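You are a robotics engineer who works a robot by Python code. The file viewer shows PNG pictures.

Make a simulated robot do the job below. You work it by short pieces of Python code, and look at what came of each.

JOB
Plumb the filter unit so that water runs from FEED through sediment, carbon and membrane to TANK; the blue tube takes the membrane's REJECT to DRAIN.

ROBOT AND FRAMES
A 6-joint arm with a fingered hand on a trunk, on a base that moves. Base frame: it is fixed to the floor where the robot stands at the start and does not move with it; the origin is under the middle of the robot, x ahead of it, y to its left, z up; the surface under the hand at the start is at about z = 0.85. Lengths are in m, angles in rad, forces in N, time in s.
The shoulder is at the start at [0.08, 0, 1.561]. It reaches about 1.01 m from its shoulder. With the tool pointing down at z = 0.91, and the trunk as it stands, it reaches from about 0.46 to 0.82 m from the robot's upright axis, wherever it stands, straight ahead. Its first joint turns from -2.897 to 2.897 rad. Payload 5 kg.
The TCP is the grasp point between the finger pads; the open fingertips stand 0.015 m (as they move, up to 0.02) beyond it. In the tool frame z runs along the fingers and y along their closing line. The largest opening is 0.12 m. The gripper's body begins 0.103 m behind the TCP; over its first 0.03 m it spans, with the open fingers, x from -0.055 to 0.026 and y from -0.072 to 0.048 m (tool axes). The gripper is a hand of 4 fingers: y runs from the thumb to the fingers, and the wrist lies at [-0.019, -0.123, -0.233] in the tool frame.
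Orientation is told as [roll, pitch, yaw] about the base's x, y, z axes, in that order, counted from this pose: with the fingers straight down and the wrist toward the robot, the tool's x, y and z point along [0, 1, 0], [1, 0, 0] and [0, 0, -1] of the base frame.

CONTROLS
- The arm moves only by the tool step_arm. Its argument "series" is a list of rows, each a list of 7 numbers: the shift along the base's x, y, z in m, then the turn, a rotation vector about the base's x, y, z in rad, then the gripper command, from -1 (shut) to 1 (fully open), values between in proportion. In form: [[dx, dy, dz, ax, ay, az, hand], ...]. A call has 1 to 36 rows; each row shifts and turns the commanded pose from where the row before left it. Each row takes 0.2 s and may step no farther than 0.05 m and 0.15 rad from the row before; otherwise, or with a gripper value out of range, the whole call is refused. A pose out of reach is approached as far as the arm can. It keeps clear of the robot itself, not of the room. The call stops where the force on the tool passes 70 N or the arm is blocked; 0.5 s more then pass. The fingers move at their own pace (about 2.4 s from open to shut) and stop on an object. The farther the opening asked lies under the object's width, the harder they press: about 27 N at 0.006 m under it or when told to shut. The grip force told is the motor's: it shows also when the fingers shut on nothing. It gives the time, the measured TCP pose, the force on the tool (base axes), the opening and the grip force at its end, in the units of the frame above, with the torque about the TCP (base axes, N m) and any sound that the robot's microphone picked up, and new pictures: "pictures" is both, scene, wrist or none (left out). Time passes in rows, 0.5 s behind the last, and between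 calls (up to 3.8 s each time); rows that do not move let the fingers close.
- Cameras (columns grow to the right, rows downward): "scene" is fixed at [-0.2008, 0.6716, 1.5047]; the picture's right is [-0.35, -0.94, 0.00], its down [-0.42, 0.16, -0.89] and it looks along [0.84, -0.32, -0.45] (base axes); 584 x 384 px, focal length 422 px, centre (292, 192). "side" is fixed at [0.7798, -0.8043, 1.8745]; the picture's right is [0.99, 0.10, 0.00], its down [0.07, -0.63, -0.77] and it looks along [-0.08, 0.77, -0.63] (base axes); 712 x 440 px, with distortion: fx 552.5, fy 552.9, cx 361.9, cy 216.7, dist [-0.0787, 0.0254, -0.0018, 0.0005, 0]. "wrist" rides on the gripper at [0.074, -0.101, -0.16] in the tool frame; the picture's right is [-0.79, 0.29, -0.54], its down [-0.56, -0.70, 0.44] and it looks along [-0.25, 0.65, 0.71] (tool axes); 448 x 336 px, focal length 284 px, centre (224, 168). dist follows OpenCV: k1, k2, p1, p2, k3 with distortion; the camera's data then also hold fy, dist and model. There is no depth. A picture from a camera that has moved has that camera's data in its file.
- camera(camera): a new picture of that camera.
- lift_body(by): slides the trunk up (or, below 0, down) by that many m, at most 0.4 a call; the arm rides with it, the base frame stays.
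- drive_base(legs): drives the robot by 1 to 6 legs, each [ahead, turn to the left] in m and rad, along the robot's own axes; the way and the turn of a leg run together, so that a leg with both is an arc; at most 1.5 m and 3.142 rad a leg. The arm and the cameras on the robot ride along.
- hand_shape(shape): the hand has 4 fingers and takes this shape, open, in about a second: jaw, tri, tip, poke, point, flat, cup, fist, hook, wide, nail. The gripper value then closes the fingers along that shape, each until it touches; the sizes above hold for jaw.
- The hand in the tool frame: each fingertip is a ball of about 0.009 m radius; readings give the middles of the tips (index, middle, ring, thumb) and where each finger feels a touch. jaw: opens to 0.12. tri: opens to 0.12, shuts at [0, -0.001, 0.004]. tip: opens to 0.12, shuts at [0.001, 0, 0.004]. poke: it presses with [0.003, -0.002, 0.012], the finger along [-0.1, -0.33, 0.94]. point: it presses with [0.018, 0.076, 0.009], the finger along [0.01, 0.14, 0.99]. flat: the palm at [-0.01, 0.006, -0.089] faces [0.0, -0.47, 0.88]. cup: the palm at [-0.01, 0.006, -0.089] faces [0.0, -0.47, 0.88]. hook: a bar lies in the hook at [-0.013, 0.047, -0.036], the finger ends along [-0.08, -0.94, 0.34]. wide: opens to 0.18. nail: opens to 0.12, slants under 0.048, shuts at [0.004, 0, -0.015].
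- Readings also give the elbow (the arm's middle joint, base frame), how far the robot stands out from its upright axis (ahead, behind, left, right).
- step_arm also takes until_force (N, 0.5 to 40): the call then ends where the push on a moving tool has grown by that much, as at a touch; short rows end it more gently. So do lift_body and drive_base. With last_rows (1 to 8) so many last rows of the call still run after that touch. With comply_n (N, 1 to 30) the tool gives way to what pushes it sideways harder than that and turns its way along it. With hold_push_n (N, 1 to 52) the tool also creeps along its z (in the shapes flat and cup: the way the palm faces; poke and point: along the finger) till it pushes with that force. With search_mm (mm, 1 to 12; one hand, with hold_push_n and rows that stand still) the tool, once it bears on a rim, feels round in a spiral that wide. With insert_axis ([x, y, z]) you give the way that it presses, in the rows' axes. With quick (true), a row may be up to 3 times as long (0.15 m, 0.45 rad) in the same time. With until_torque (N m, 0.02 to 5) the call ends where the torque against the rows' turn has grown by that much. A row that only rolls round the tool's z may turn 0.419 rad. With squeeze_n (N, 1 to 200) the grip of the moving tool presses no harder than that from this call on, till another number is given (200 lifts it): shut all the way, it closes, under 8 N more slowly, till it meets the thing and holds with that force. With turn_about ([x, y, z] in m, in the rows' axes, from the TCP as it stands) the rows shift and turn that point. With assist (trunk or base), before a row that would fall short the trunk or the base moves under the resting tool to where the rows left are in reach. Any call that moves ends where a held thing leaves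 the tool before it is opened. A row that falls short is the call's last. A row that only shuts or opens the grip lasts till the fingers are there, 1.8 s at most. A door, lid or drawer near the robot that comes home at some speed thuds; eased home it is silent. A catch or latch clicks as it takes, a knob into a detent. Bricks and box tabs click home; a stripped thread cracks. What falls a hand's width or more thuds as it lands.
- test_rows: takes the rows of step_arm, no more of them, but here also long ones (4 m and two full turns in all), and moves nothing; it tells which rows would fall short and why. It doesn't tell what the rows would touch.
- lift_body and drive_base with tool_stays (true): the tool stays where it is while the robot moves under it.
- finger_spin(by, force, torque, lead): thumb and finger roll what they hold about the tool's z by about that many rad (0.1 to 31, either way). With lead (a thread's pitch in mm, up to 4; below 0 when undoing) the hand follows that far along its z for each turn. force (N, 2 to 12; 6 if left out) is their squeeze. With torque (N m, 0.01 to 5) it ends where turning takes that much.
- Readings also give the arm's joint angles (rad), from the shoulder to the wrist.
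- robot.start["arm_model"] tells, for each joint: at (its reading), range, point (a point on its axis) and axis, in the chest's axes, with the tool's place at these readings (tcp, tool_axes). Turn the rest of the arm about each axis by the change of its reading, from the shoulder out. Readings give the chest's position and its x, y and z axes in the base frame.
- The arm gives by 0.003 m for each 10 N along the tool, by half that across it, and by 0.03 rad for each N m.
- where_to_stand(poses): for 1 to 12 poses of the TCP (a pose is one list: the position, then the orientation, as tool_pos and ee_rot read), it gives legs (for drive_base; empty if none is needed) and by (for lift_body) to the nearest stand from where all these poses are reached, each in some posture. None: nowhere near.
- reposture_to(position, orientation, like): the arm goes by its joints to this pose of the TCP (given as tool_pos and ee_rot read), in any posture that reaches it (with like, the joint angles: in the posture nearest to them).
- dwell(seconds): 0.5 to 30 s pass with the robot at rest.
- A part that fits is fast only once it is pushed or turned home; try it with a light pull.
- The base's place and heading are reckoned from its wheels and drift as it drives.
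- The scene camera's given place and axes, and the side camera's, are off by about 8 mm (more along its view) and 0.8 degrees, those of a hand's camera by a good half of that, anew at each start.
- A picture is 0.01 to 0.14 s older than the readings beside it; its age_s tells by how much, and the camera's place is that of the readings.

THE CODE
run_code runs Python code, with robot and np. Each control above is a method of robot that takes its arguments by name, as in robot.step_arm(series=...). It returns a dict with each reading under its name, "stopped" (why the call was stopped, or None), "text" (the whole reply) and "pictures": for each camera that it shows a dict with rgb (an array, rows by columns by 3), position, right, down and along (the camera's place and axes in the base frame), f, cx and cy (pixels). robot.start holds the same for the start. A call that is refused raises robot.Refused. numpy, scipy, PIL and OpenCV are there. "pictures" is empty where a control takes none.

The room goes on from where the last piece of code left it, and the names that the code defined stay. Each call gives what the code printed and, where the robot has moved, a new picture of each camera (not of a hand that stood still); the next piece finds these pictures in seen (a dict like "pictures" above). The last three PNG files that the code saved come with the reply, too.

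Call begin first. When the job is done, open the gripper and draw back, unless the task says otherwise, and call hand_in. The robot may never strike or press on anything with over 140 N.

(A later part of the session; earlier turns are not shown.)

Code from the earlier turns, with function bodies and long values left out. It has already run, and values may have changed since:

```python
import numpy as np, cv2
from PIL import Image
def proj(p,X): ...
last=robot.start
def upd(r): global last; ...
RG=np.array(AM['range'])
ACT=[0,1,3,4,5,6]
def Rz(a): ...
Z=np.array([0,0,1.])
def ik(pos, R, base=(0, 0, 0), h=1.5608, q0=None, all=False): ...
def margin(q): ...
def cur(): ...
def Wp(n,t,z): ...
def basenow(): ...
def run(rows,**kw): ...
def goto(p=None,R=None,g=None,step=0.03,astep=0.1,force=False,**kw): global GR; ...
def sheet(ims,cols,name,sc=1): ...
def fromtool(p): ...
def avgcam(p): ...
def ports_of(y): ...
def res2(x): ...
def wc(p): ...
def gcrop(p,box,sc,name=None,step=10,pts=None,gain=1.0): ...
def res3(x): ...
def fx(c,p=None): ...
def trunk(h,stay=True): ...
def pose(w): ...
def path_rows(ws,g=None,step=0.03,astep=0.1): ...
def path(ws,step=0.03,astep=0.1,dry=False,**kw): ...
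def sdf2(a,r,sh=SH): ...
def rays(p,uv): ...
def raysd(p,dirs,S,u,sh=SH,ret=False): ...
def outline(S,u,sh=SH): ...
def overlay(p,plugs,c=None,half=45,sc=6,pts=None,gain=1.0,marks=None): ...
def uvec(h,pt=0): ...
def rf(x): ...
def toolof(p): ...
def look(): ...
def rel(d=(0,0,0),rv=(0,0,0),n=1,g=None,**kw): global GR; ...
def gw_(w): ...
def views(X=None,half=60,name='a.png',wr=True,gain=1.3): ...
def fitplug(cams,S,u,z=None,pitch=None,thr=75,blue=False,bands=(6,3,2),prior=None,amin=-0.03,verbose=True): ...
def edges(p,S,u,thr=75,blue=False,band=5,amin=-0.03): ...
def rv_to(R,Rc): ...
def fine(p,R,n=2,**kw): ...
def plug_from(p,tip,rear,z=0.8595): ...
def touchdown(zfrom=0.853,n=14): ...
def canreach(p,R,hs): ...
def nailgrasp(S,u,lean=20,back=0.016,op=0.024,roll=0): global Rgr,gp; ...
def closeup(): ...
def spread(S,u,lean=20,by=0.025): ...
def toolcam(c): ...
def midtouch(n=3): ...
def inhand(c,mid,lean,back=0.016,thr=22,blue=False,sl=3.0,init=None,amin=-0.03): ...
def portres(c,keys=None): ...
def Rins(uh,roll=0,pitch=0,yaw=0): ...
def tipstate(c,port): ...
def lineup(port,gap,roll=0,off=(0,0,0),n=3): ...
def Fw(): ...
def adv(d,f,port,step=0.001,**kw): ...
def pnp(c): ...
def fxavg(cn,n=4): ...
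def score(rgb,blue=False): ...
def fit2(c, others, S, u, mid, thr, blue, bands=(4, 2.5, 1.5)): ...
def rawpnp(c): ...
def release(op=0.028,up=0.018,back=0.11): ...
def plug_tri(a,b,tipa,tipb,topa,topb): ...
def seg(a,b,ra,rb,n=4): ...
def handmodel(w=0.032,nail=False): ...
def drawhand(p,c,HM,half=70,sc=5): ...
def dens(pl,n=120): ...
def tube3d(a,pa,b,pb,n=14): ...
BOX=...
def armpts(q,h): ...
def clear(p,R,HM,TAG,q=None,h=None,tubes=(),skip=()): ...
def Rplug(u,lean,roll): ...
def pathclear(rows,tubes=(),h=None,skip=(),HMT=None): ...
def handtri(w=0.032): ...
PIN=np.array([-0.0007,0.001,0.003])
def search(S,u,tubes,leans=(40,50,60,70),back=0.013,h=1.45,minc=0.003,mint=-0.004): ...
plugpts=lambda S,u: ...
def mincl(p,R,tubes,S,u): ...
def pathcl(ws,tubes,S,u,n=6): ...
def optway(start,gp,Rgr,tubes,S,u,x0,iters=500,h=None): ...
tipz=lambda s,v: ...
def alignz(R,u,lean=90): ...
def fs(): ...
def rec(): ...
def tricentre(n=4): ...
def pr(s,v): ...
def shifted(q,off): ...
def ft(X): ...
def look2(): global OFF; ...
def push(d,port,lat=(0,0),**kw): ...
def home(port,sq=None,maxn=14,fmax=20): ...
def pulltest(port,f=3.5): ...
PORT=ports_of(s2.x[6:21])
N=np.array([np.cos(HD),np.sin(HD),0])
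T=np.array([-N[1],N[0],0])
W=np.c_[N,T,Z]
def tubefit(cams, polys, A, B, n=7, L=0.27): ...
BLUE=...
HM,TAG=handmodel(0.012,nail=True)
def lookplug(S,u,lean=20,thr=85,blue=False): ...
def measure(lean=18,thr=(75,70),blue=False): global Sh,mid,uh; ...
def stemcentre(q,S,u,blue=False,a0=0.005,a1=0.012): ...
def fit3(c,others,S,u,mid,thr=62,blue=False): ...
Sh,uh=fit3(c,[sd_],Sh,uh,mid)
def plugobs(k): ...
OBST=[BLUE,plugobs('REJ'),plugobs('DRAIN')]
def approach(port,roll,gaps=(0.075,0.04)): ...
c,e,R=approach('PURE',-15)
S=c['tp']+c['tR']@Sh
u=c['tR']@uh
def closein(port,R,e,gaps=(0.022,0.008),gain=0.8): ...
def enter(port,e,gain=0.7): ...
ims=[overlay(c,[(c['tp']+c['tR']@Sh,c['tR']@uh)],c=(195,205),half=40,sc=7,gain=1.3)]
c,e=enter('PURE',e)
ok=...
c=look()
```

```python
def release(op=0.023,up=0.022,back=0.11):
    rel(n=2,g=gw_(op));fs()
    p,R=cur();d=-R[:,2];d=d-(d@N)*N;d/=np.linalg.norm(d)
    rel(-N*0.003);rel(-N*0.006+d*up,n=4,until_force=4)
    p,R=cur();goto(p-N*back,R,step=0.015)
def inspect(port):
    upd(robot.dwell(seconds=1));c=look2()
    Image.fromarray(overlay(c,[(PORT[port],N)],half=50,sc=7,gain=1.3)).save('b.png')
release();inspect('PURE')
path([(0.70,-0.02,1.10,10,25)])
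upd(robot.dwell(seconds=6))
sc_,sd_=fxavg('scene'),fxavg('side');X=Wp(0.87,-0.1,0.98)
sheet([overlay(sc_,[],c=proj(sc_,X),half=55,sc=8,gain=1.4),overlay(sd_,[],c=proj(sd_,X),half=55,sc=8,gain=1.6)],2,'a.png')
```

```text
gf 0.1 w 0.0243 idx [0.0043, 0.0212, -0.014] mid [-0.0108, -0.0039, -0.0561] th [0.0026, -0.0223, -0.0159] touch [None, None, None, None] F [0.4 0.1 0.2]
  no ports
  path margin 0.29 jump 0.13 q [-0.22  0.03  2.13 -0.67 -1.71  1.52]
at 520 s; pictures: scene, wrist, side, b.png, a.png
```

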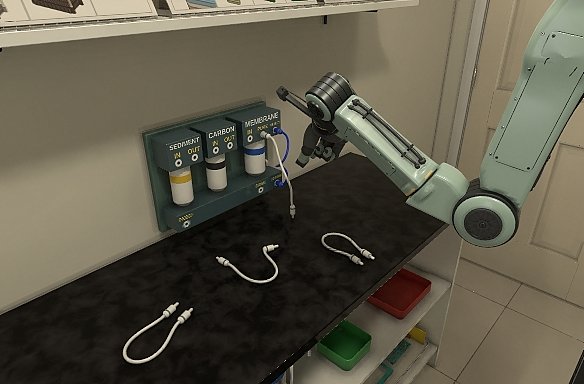

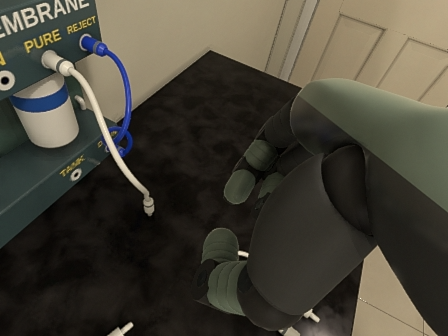

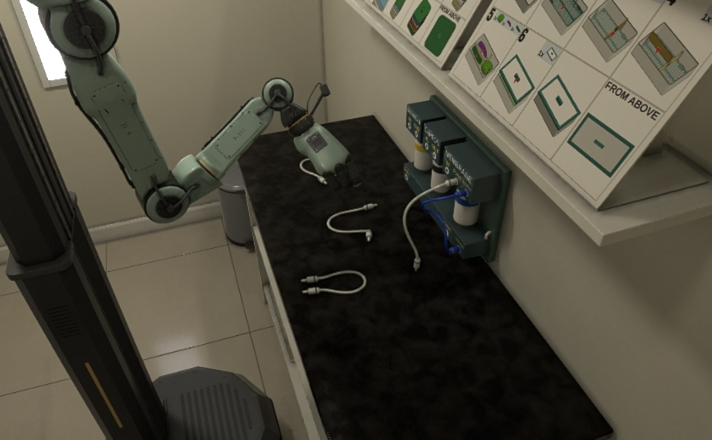

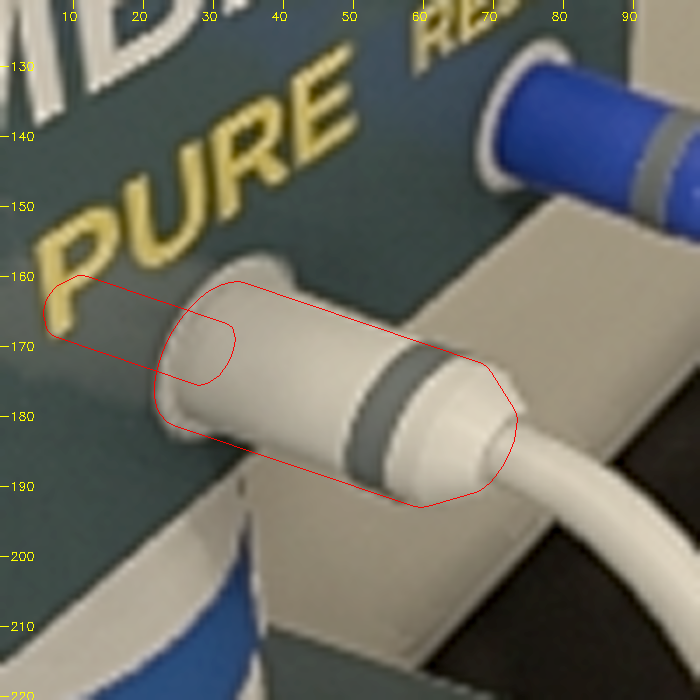

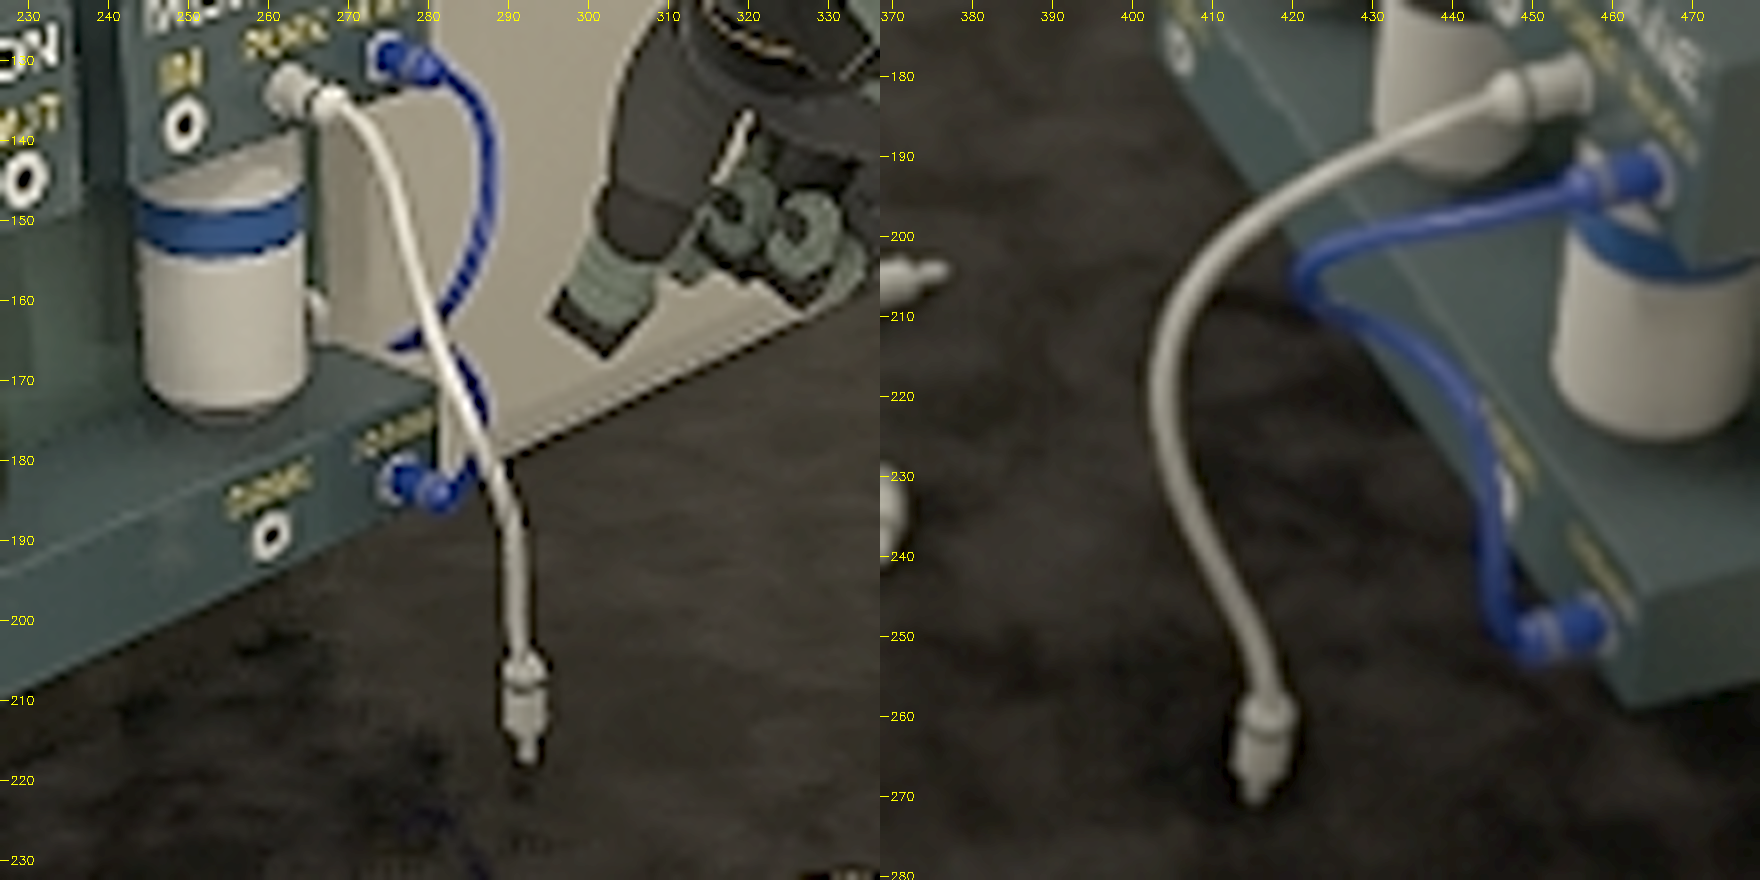

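```python
import inspect as _insp, types
names=[k for k,v in globals().items() if isinstance(v,types.FunctionType)]
sc_=fxavg('scene',4);sd_=fxavg('side',4)
Image.fromarray(gcrop(sc_,(130,90,400,330),4,step=20,gain=1.2)).save('a.png')
Image.fromarray(gcrop(sd_,(270,130,560,350),4,step=20,gain=1.3)).save('b.png')
print(BOX);print(last['joint angles'],last['chest position'])
```

```text
{'table': ((0.49, -0.75, 0.5), (1.1, 0.72, 0.851)), 'wall': ((1.035, -1, 0), (1.3, 1, 2)), 'bar': ((0.945, -0.178, 0.905), (1.04, 0.215, 0.96)), 'heads': ((0.945, -0.177, 1.082), (1.04, 0.215, 1.158)), 'bottles': ((0.955, -0.13, 0.95), (1.04, 0.2, 1.09)), 'plate': ((1.015, -0.2, 0.89), (1.04, 0.23, 1.185)), 'shelf': ((0.77, -0.75, 1.425), (1.1, 0.8, 1.9))}
[-0.232, 0.045, 0.0, 2.122, -0.682, -1.731, 1.515] [0.1262, 0.0588, 1.5546]
at 520 s; pictures: a.png, b.png
```

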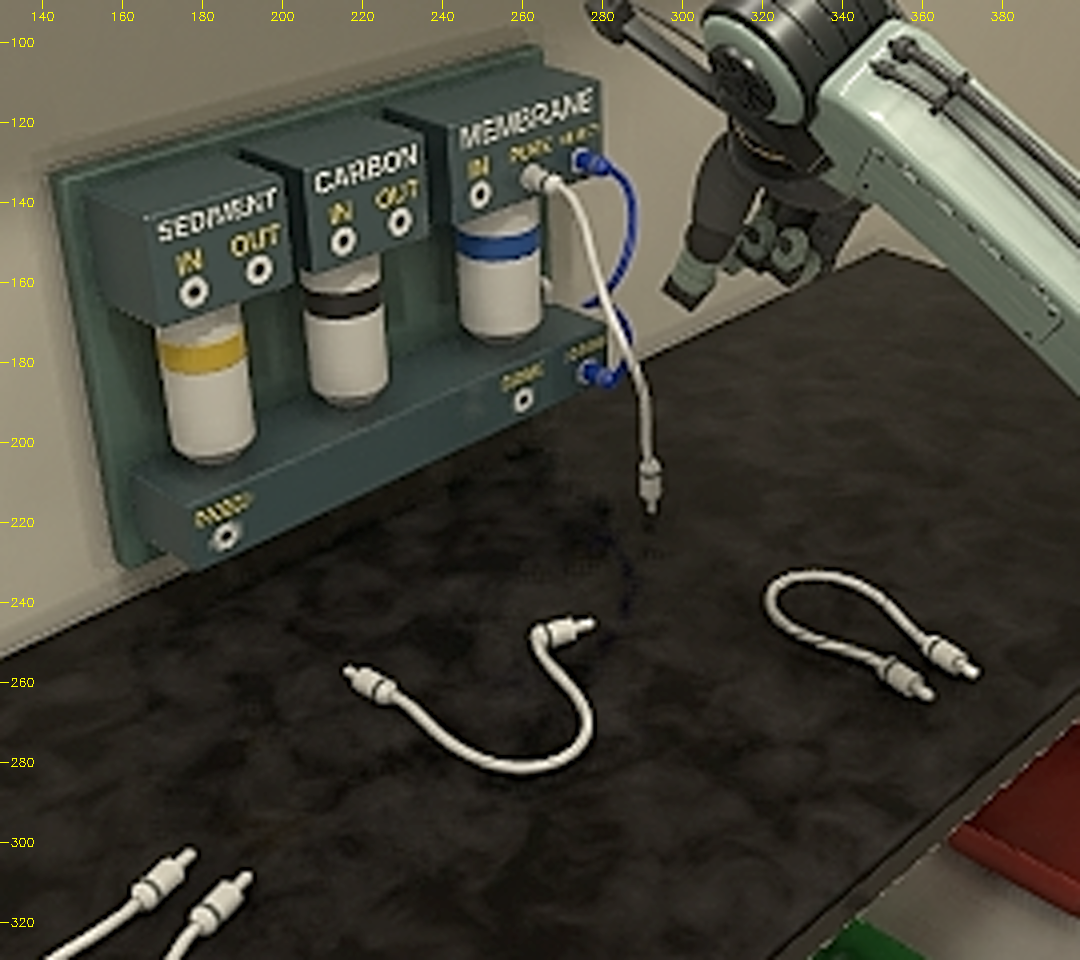

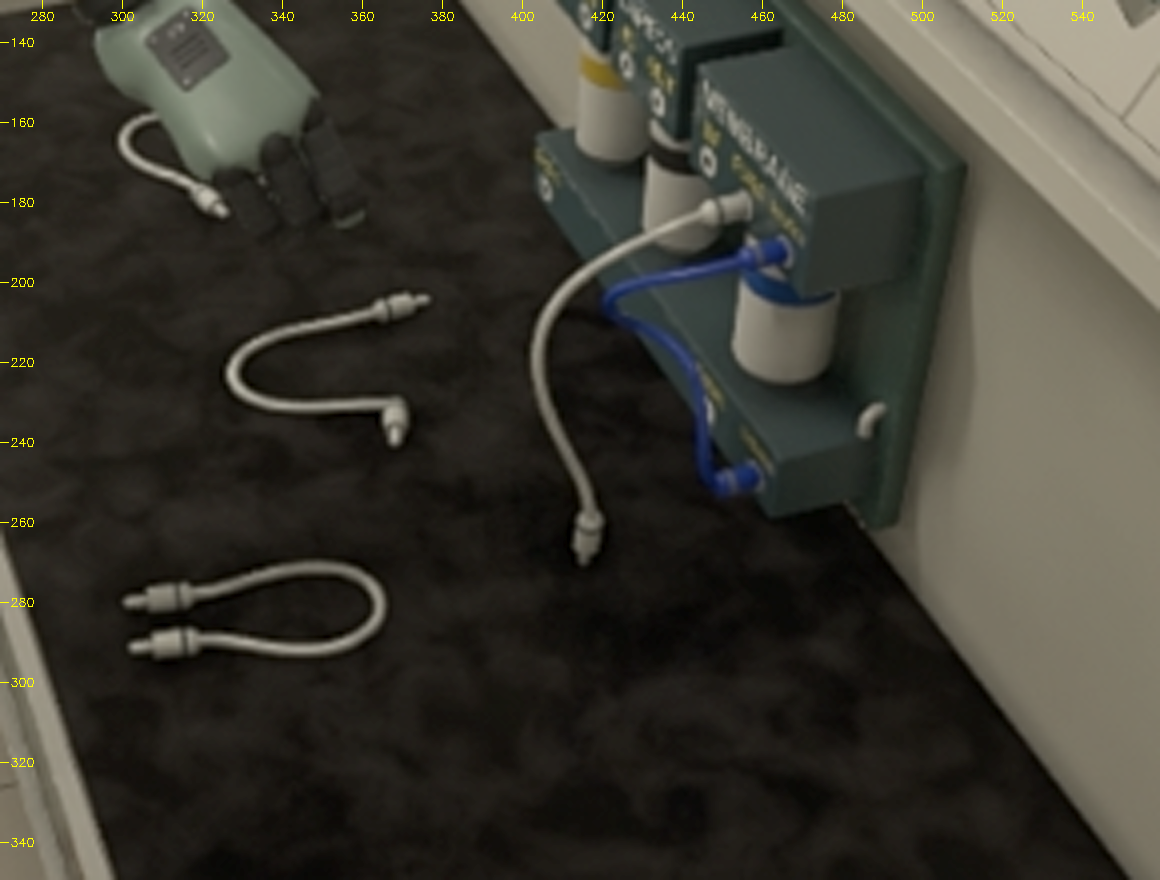

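```python
S,u=plug_tri(sc_,sd_,(292.5,217.5),(415.3,270.5),(291.5,203.5),(417,257.5))
S,u,E=fitplug([sc_,sd_],S,u,thr=[70,50],bands=(3,2,1.5))
print('tip',(S+0.015*u)@W,'u',u@W)
sheet([overlay(p,[(S,u)],pts=e,half=20,sc=14,gain=1.4) for p,e in zip((sc_,sd_),E)],2,'a.png')
polys=[[(268.5,135),(273,139),(276,149),(280,162),(285,173),(289.5,184),(291,193),(291.3,204)],[(444,183.5),(432,188.5),(418,195),(408,204),(404,215),(404.5,227),(408,238),(414,249),(417,257.5)]]
TD=tubefit([sc_,sd_],polys,PORT['PURE']-0.028*N,S-0.028*u)
print(np.round(TD[::8]@W,3))
print(np.round(BLUE[::8]@W,3))
HM,TAG=handtri(0.034)
search(S,u,[TD[:-6]]+OBST,leans=(90,),back=0.015,h=1.40,minc=0.0,mint=-0.006)
```

```text
tip [ 0.8461 -0.1169  0.8493] top [ 0.8487 -0.1167  0.8964] len 0.04713555669134534 [[0.1, 0.1], [0.1, -0.2]] [[0.4, 0.4], [0.4, -0.5]]
fit n [63, 55] rms 0.24 S [ 0.8469 -0.1157  0.8658] head 140.3 pitch -86.8
tip [ 0.8463 -0.1151  0.8508] u [-0.0436  0.0361 -0.9984]
len 0.267 rms 0.16
[[ 0.918 -0.097  1.1  ]
 [ 0.894 -0.091  1.09 ]
 [ 0.874 -0.081  1.076]
 [ 0.855 -0.071  1.058]
 [ 0.839 -0.067  1.037]
 [ 0.827 -0.07   1.014]
 [ 0.823 -0.078  0.988]
 [ 0.826 -0.088  0.962]
 [ 0.834 -0.097  0.938]
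 [ 0.842 -0.107  0.915]]
[[ 0.918 -0.147  1.1  ]
 [ 0.892 -0.136  1.095]
 [ 0.87  -0.121  1.082]
 [ 0.858 -0.105  1.063]
 [ 0.863 -0.089  1.039]
 [ 0.88  -0.086  1.02 ]
 [ 0.897 -0.104  1.012]
 [ 0.905 -0.127  1.001]
 [ 0.906 -0.145  0.979]
 [ 0.907 -0.153  0.95 ]]
90 -30 env 0.019 table:mid tube -0.004 palm marg 0.36 [ 0.38  0.94  0.52  0.65 -1.64 -1.77] z [-0.04  0.04 -1.  ] x [-0.98  0.17  0.05]
90 -15 env 0.019 table:mid tube -0.006 palm marg 0.38 [ 0.39  0.77  0.86  0.66 -1.63 -1.47] z [-0.04  0.04 -1.  ] x [-0.91  0.42  0.05]
90 0 env 0.019 table:mid tube -0.005 palm marg 0.45 [ 0.39  0.65  1.08  0.63 -1.56 -1.2 ] z [-0.04  0.04 -1.  ] x [-0.77  0.64  0.06]
90 30 env 0.018 table:mid tube -0.006 palm marg 0.60 [ 0.34  0.49  1.38  0.42 -1.4  -0.65] z [-0.04  0.04 -1.  ] x [-0.35  0.94  0.05]
90 45 env 0.018 table:mid tube 0.004 ring marg 0.66 [ 0.29  0.43  1.47  0.25 -1.35 -0.36] z [-0.04  0.04 -1.  ] x [-0.09  0.99  0.04]
90 60 env 0.018 table:mid tube 0.008 mid marg 0.68 [ 0.24  0.4   1.52  0.06 -1.33 -0.05] z [-0.04  0.04 -1.  ] x [0.17 0.99 0.03]
90 75 env 0.018 table:mid tube 0.001 th marg 0.66 [ 0.17  0.4   1.53 -0.13 -1.35  0.25] z [-0.04  0.04 -1.  ] x [0.42 0.91 0.01]
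at 520 s; pictures: a.png
```

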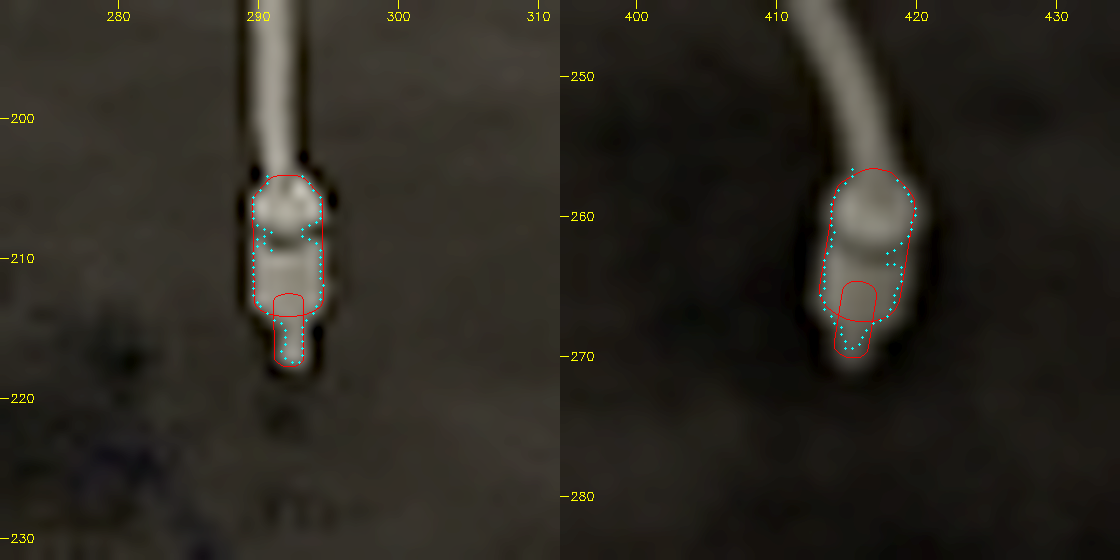

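```python
uh_=np.array([0.05,0,1]);uh_/=np.linalg.norm(uh_);tip_=np.array([-0.001,0.001,0.036])
HMc,TAGc=handtri(0.015)
b=basenow()[0]
for port in ('TANK','FEED','SOUT','MIN'):
    print(port)
    for ro in (30,45,60,70,80,90):
        out=[]
        for h in (1.25,1.3,1.35,1.4,1.45,1.5,1.55):
            R=Rins(uh_,ro);ms=[]
            for gap in (0.07,-0.015):
                p=PORT[port]-gap*N-R@tip_
                Q=ik(p,R,b,h,all=True)
                ms.append(margin(Q[1]) if Q else -9)
            out.append('%.2f'%min(ms))
        q=ik(p,R,b,1.4,all=True)
        ce,ct=clear(p,R,HMc,TAGc,q[1] if q else None,1.4,OBST)
        print('  ',ro,out,'env %.3f %s'%ce,'tube %.3f %s'%ct,np.round(q[1][ACT],2) if q else None)
print(RG)
```

```text
TANK
   30 ['0.35', '0.23', '0.10', '-0.08', '-0.07', '0.18', '0.48'] env 0.006 bar:idx tube 0.021 idx [-0.06  0.24  1.36 -1.   -0.71  3.08]
   45 ['0.30', '0.23', '0.14', '0.02', '-0.14', '-0.01', '0.26'] env 0.006 bar:idx tube 0.023 idx [-0.02  0.23  1.45 -0.66 -0.74  2.98]
   60 ['0.23', '0.19', '0.14', '0.08', '0.00', '-0.13', '-0.05'] env 0.006 bar:idx tube 0.029 idx [ 0.03  0.23  1.5  -0.35 -0.79  2.92]
   70 ['0.17', '0.16', '0.13', '0.11', '0.07', '0.02', '-0.10'] env 0.006 bar:idx tube 0.033 th [ 0.07  0.24  1.53 -0.15 -0.82  2.89]
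   80 ['0.11', '0.11', '0.12', '0.12', '0.13', '0.14', '0.16'] env 0.006 bar:idx tube 0.029 th [ 0.12  0.24  1.54  0.03 -0.85  2.88]
   90 ['0.04', '0.06', '0.09', '0.13', '0.17', '0.24', '0.36'] env 0.006 bar:idx tube 0.028 th [ 0.16  0.25  1.54  0.22 -0.88  2.88]
FEED
   30 ['-0.07', '-0.14', '-0.01', '0.14', '0.30', '-9.00', '-9.00'] env 0.006 bar:idx tube 0.236 idx [-0.56  0.49  0.97 -1.24 -1.12 -2.78]
   45 ['-0.14', '-0.05', '0.06', '0.19', '0.33', '0.50', '-9.00'] env 0.006 bar:idx tube 0.242 idx [-0.53  0.44  1.13 -1.03 -1.07 -2.77]
   60 ['-0.05', '0.04', '0.14', '0.25', '0.37', '0.52', '0.37'] env 0.006 bar:idx tube 0.250 idx [-0.49  0.4   1.25 -0.81 -1.01 -2.75]
   70 ['0.02', '0.09', '0.17', '0.27', '0.39', '0.53', '0.60'] env 0.006 bar:idx tube 0.233 cam [-0.46  0.38  1.32 -0.66 -0.98 -2.73]
   80 ['0.09', '0.14', '0.21', '0.29', '0.39', '0.53', '0.69'] env 0.006 bar:idx tube 0.212 cam [-0.43  0.35  1.37 -0.51 -0.93 -2.72]
   90 ['0.16', '0.20', '0.24', '0.30', '0.37', '0.49', '0.67'] env 0.006 bar:idx tube 0.193 cam [-0.39  0.33  1.42 -0.35 -0.88 -2.7 ]
SOUT
   30 ['0.37', '0.28', '0.17', '0.06', '-0.05', '-0.14', '0.00'] env 0.006 heads:idx tube 0.180 idx [-0.49  0.44  1.56 -1.02 -1.28  2.94]
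   45 ['0.24', '0.16', '0.07', '-0.02', '-0.12', '-0.07', '0.05'] env 0.006 heads:idx tube 0.179 idx [-0.45  0.45  1.64 -0.82 -1.32  3.02]
   60 ['0.09', '0.02', '-0.04', '-0.11', '-0.09', '-0.00', '0.10'] env 0.006 heads:idx tube 0.180 idx [-0.41  0.45  1.71 -0.62 -1.35  3.12]
   70 ['-0.03', '-0.08', '-0.13', '-0.09', '-0.03', '0.04', '0.12'] env 0.006 heads:idx tube 0.183 idx [-0.38  0.44  1.75 -0.48 -1.35 -3.1 ]
   80 ['-0.13', '-0.11', '-0.06', '-0.02', '0.03', '0.08', '0.14'] env 0.006 heads:idx tube 0.187 idx [-0.34  0.43  1.78 -0.34 -1.35 -3.02]
   90 ['-0.02', '0.01', '0.04', '0.06', '0.09', '0.12', '0.16'] env 0.006 heads:idx tube 0.192 idx [-0.3   0.42  1.81 -0.2  -1.33 -2.94]
MIN
   30 ['0.34', '0.38', '0.44', '0.34', '0.23', '0.11', '-0.05'] env 0.006 heads:idx tube 0.015 mid [-0.13  0.31  1.77 -0.75 -1.09  2.66]
   45 ['0.31', '0.35', '0.35', '0.28', '0.20', '0.11', '0.01'] env 0.006 heads:idx tube 0.015 idx [-0.09  0.33  1.82 -0.53 -1.18  2.72]
   60 ['0.24', '0.27', '0.24', '0.19', '0.15', '0.10', '0.03'] env 0.006 heads:idx tube 0.012 idx [-0.04  0.35  1.86 -0.32 -1.26  2.81]
   70 ['0.18', '0.17', '0.15', '0.12', '0.10', '0.07', '0.04'] env 0.006 heads:idx tube 0.012 idx [ 0.    0.37  1.88 -0.18 -1.3   2.88]
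   80 ['0.06', '0.06', '0.05', '0.05', '0.04', '0.04', '0.03'] env 0.006 heads:idx tube 0.013 idx [ 0.05  0.38  1.88 -0.03 -1.33  2.95]
   90 ['-0.08', '-0.06', '-0.05', '-0.03', '-0.01', '0.00', '0.03'] env 0.006 heads:idx tube 0.015 idx [ 0.09  0.38  1.88  0.11 -1.34  3.03]
[[-2.8623  2.8623]
 [-1.1519  2.1642]
 [ 0.      0.    ]
 [ 0.0349  2.5656]
 [-2.8623  2.8623]
 [-2.0071  2.0071]
 [-3.002   3.002 ]]
at 520 s; pictures: none, as the robot has not moved
```

```python
TUB=[TD[:-6]]+OBST
for ro in (48,52,56,60,64):
    R=Rplug(u,90,ro);p=S-0.015*u-R@PIN;print(ro,mincl(p,R,TUB,S,u),np.round(R[:,0]@W,2))
HMo=handtri(0.12)
rows=path_rows([(0.72,-0.15,1.04,40,10),(0.76,-0.24,0.97,80,0)])
print(pathclear(rows,TUB,HMT=handmodel(0.024,nail=True)))
p,R=pose((0.76,-0.24,0.97,80,0));print(clear(p,R,*HMo,None,None,TUB),canreach(p,R,[1.4,1.45,1.5,1.55]))
```

```text
48 (np.float64(0.006613325262561137), ((np.float64(0.017773430162288224), 'table:mid'), (np.float64(0.006613325262561137), np.str_('ring')), (np.float64(0.012286203249994097), np.str_('th')))) [-0.04  1.    0.04]
52 (np.float64(0.00778620324999408), ((np.float64(0.017741591890031723), 'table:mid'), (np.float64(0.007920785470180738), np.str_('palm')), (np.float64(0.01228620324999408), np.str_('th')))) [0.03 1.   0.03]
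56 (np.float64(0.007685149026899019), ((np.float64(0.017717324334284364), 'table:mid'), (np.float64(0.007685149026899019), np.str_('mid')), (np.float64(0.012286203249994097), np.str_('th')))) [0.1  0.99 0.03]
60 (np.float64(0.007660765265818755), ((np.float64(0.01770074572413822), 'table:mid'), (np.float64(0.007660765265818755), np.str_('mid')), (np.float64(0.012286203249994087), np.str_('th')))) [0.17 0.99 0.03]
64 (np.float64(0.0077414817660999705), ((np.float64(0.01769193682891574), 'table:mid'), (np.float64(0.0077414817660999705), np.str_('mid')), (np.float64(0.012286203249994073), np.str_('th')))) [0.24 0.97 0.02]
  rows 14 env 0.124 table:th@13 tube 0.110 idx@9 margin 0.35 [ 0.52  0.25  1.53  0.22 -1.17 -0.37]
True
((np.float64(0.1055), 'table:idx'), (np.float64(0.09982602583776212), np.str_('idx'))) [(1.4, np.float64(0.42)), (1.45, np.float64(0.55)), (1.5, np.float64(0.69)), (1.55, np.float64(0.82))]
at 520 s; pictures: none, as the robot has not moved
```

```python
run(rows);upd(robot.hand_shape(shape='tri'));GR=1
rel(n=2,g=gw_(0.034));trunk(1.42);fs()
HM,TAG=handtri(0.034)
Rgr=Rplug(u,90,56);gp=S-0.015*u-Rgr@PIN
ws=optway(cur(),gp,Rgr,TUB,S,u,[-0.0,-0.07,0.02,0,0,0, 0,-0.03,0.008,0,0,0],iters=300)
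rows=path_rows(ws[1:],step=0.015);pathclear(rows,TUB)
```

```text
gf 0.1 w 0.034 idx [0.0109, 0.0255, 0.005] mid [-0.0111, 0.0246, 0.0033] th [0.0004, -0.0271, 0.0044] touch [None, None, None, None] F [ 1.2 -0.8 -0.3]
way [-0.009 -0.074 -0.     0.005  0.01  -0.004 -0.006 -0.037 -0.006 -0.014 -0.031 -0.031] clear 0.0106
  rows 15 env 0.011 table:th@11 tube 0.008 mid@14 margin 0.51 [ 0.25  0.4   1.46  0.12 -1.27 -0.14]
at 529 s; pictures: scene, wrist, side
```

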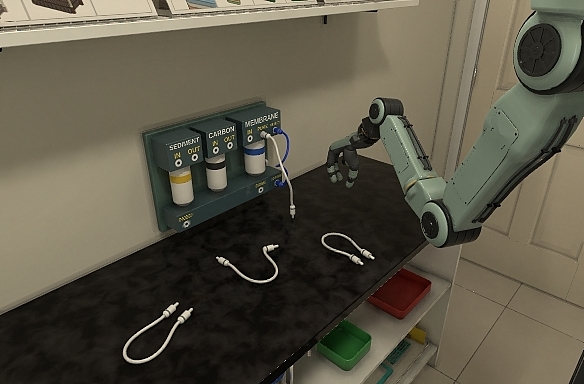

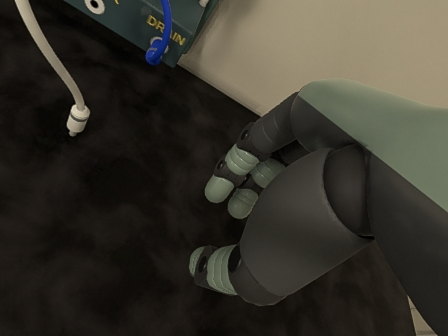

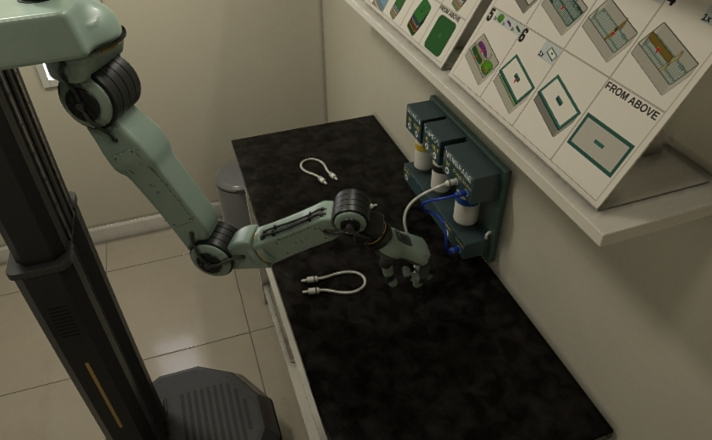

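```python
p1=gp+Wp(-0.005,-0.07,0.006);p2=gp+Wp(-0.002,-0.035,0.002)
rows=path_rows([(p1,Rgr),(p2,Rgr)],step=0.012);ok=pathclear(rows,TUB)
if ok:
    run(rows,until_force=3);upd(robot.dwell(seconds=0.5));c=look();sc_=fxavg('scene',3)
    tipz=lambda s,v:[((s+0.015*v)[2]-0.852)/0.001]
    S,u,E=fitplug([c,sc_],S,u,thr=[70,70],bands=(6,3,2),prior=tipz)
    print('tip',(S+0.015*u)@W,u@W)
    sheet([overlay(c,[(S,u)],pts=E[0],half=56,sc=5,gain=1.3),overlay(sc_,[(S,u)],pts=E[1],half=20,sc=14,gain=1.4)],2,'a.png')
```

```text
rows 14 env 0.020 table:mid@13 tube 0.003 idx@12 margin 0.51 [ 0.32  0.42  1.44  0.15 -1.28 -0.21]
fit n [173, 63] rms 0.22 S [ 0.8465 -0.1156  0.8672] head 160.5 pitch -88.1
tip [ 0.8461 -0.1154  0.8522] [-0.0319  0.0113 -0.9994]
at 536 s; pictures: scene, wrist, side, a.png
```

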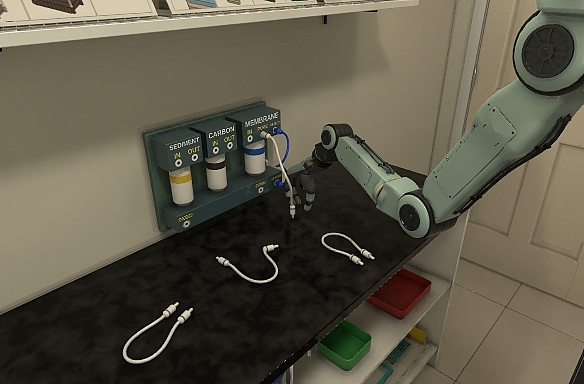

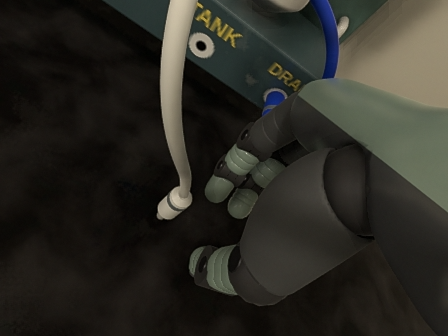

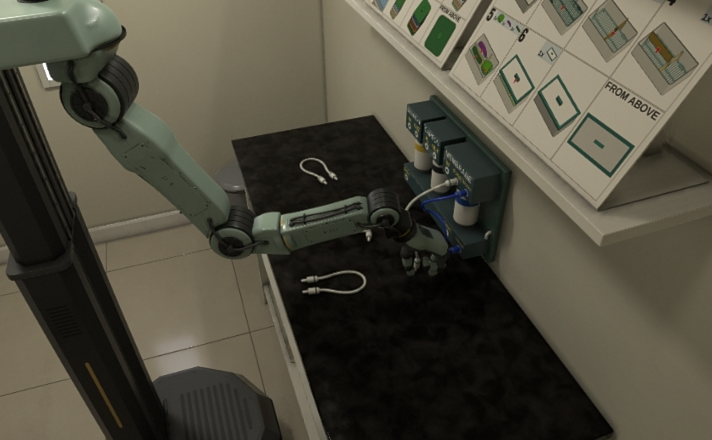

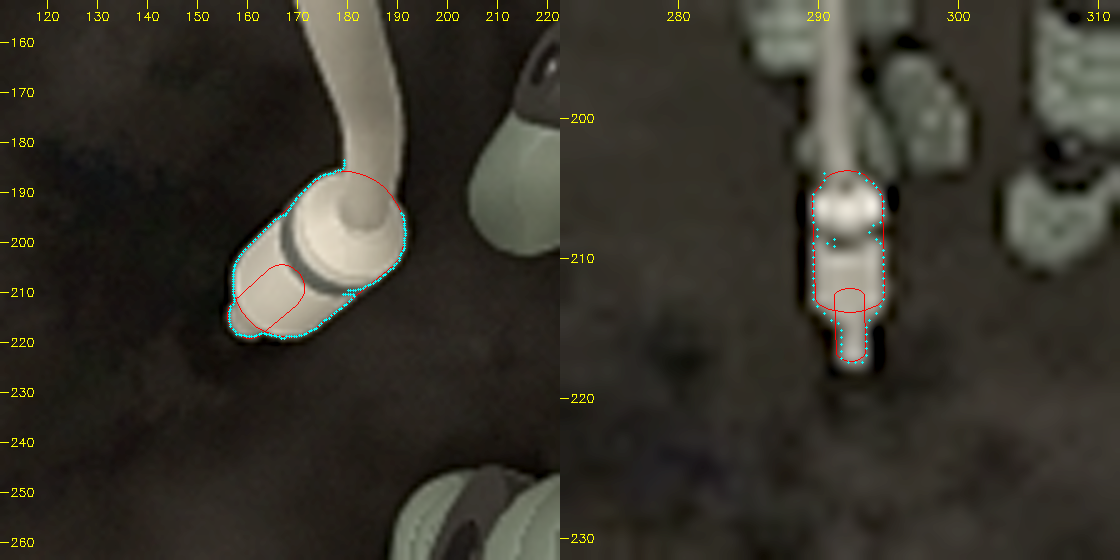

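```python
Rgr=alignz(Rgr,u,90);gp=S-0.015*u-Rgr@PIN
fine(gp,Rgr,n=8,until_force=3);upd(robot.dwell(seconds=0.5));c=look()
print('err',(c['tp']-gp)@W,rv_to(Rgr,c['tR']))
S2,u2,E=fitplug([c],S,u,thr=70,bands=(3,2),prior=lambda s,v:tipz(s,v)+list((s-S)/0.001)+list((v-u)/0.05))
print('in tool',c['tR'].T@(S2-0.015*u2-c['tp']),c['tR'].T@u2)
Image.fromarray(overlay(c,[(S,u)],pts=E[0],half=56,sc=7,gain=1.3)).save('a.png');fs()
```

```text
err [ 0.0007  0.     -0.0007] [ 0.004  -0.0024 -0.0019]
fit n [187] rms 0.24 S [ 0.8465 -0.1153  0.8669] head 179.0 pitch -88.2
in tool [-0.0003  0.0002  0.0027] [-0.0076  0.0053  1.    ]
   gf 0.1 w 0.0339 idx [0.0109, 0.0255, 0.005] mid [-0.0111, 0.0259, 0.0039] th [0.0004, -0.0271, 0.0044] touch [None, None, None, None] F [ 0.1  0.2 -0.1]
at 539 s; pictures: scene, wrist, side, a.png
```

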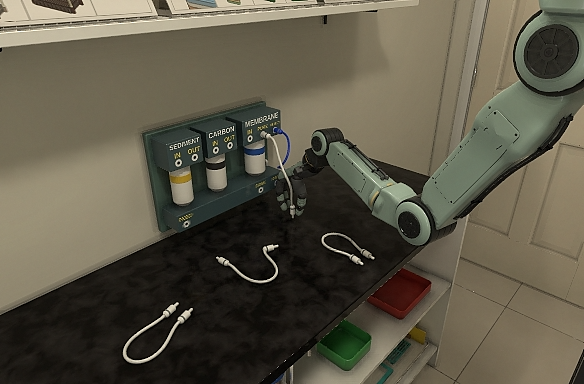

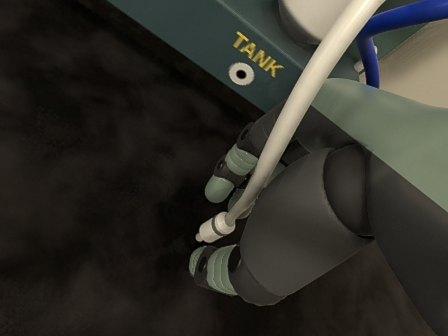

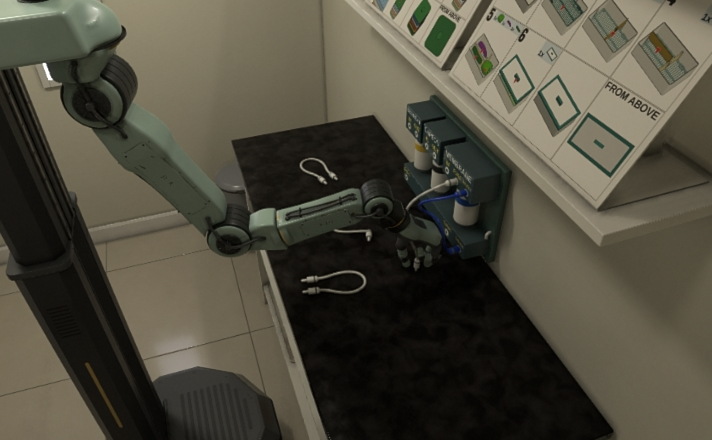

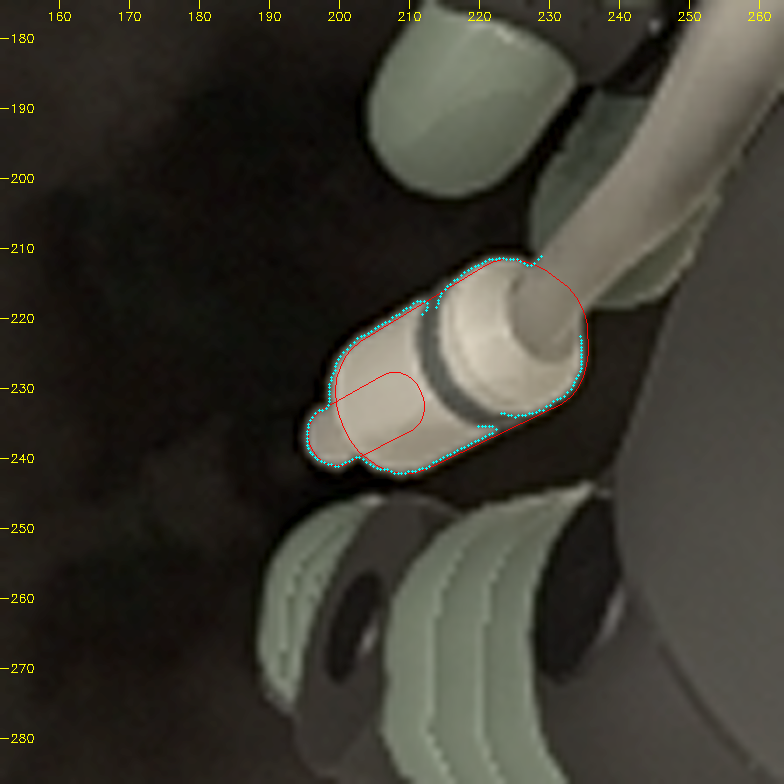

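```python
rel(n=5,g=-1,squeeze_n=6);fs();c1=look()
rel([0,0,0.008],n=4);fs();c2=look()
mid=tricentre()
sheet([overlay(x,[],c=(222,220),half=50,sc=6,gain=1.4) for x in (c1,c2)],2,'a.png')
```

```text
gf 5.5 w 0.0011 idx [0.0109, 0.0087, 0.005] mid [-0.0124, 0.0114, 0.0052] th [0.0002, -0.0126, 0.004] touch [[0.0067, 0.0052, 0.0048], [-0.0058, 0.0072, 0.0049], None, [-0.0002, -0.006, 0.0046]] F [-0.2  0.   0.3]
   gf 5.7 w 0.0018 idx [0.0122, 0.0086, 0.0047] mid [-0.0124, 0.0114, 0.0052] th [0.0002, -0.0126, 0.004] touch [[0.0051, 0.0044, 0.0051], [-0.0067, 0.0065, 0.005], None, [-0.0001, -0.0059, 0.0033]] F [ 0.1 -0.4  0.1]
touch [[0.0059, 0.0049, 0.005025], [-0.00585, 0.00675, 0.004824999999999999], [-0.0001, -0.0056500000000000005, 0.0040999999999999995]] centre [-0.0006  0.0017] res [0.0002 0.0002 0.0002]
at 545 s; pictures: scene, wrist, side, a.png
```

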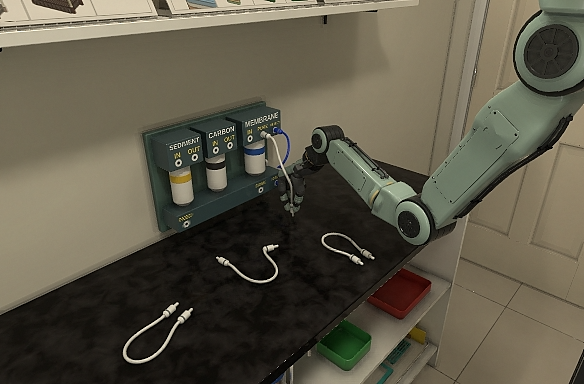

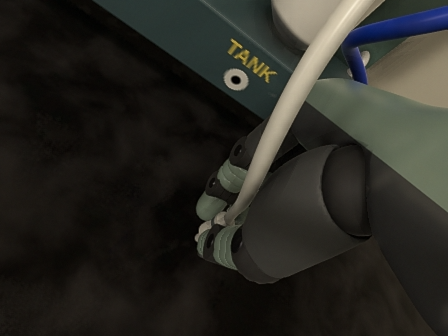

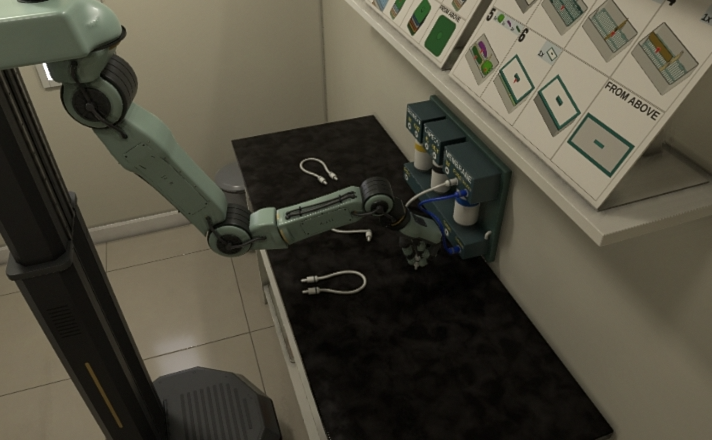

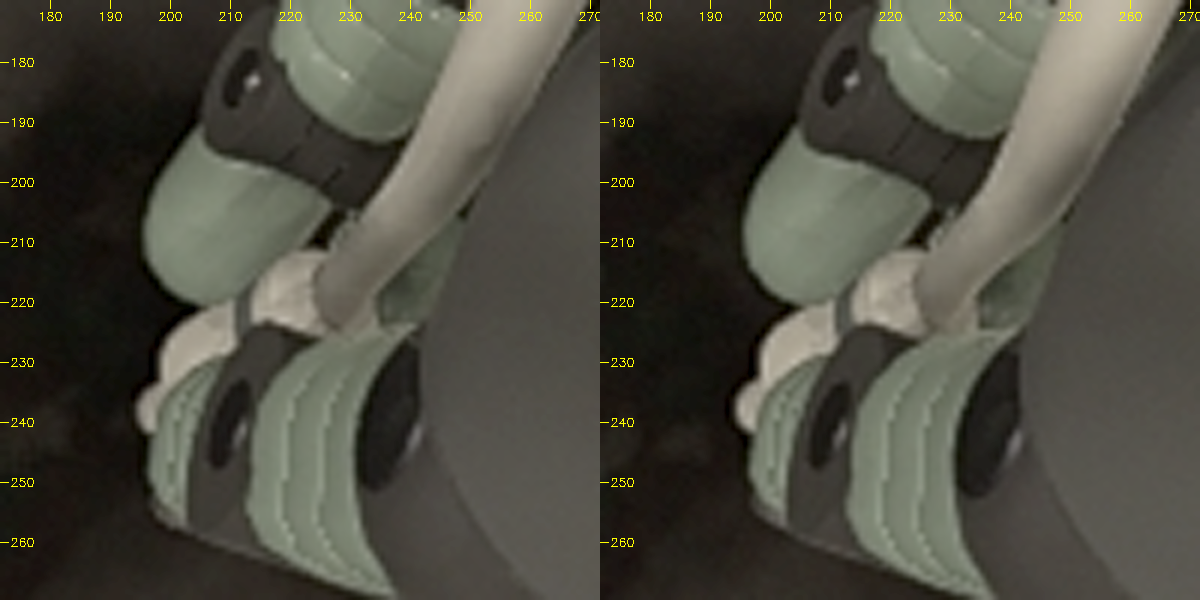

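```python
HM,TAG=handtri(0.015)
wsT=[(0.83,-0.11,0.905,80,10),(0.82,-0.10,0.92,30,25),(0.83,-0.09,0.925,10,50,25),(0.84,-0.085,0.925,0,72,52),(0.85,-0.08,0.9255,0,90,70)]
rows=path_rows(wsT,step=0.012,astep=0.07);print(pathclear(rows,OBST))
rows=path_rows(wsT[:3],step=0.012,astep=0.07)
if pathclear(rows,OBST):
    run(rows);fs();c=look();Image.fromarray(overlay(c,[],c=(222,220),half=50,sc=6,gain=1.4)).save('b.png');views(half=70)
```

```text
rows 44 env 0.016 table:ring@43 tube 0.010 palm@0 margin 0.01 [ 0.06  0.04  1.69 -0.23 -0.79  2.99]
True
  rows 27 env 0.031 table:mid@0 tube 0.010 palm@0 margin 0.71 [ 0.17  0.12  1.8  -0.11 -1.15  1.7 ]
   gf 5.8 w 0.0018 idx [0.0122, 0.0086, 0.0047] mid [-0.0124, 0.0114, 0.0052] th [0.0002, -0.0126, 0.004] touch [[0.0055, 0.0042, 0.0053], [-0.0062, 0.0076, 0.0049], None, [0.0007, -0.0051, 0.0034]] F [0.3 0.5 0.8]
at 551 s; pictures: scene, wrist, side, b.png, a.png
```

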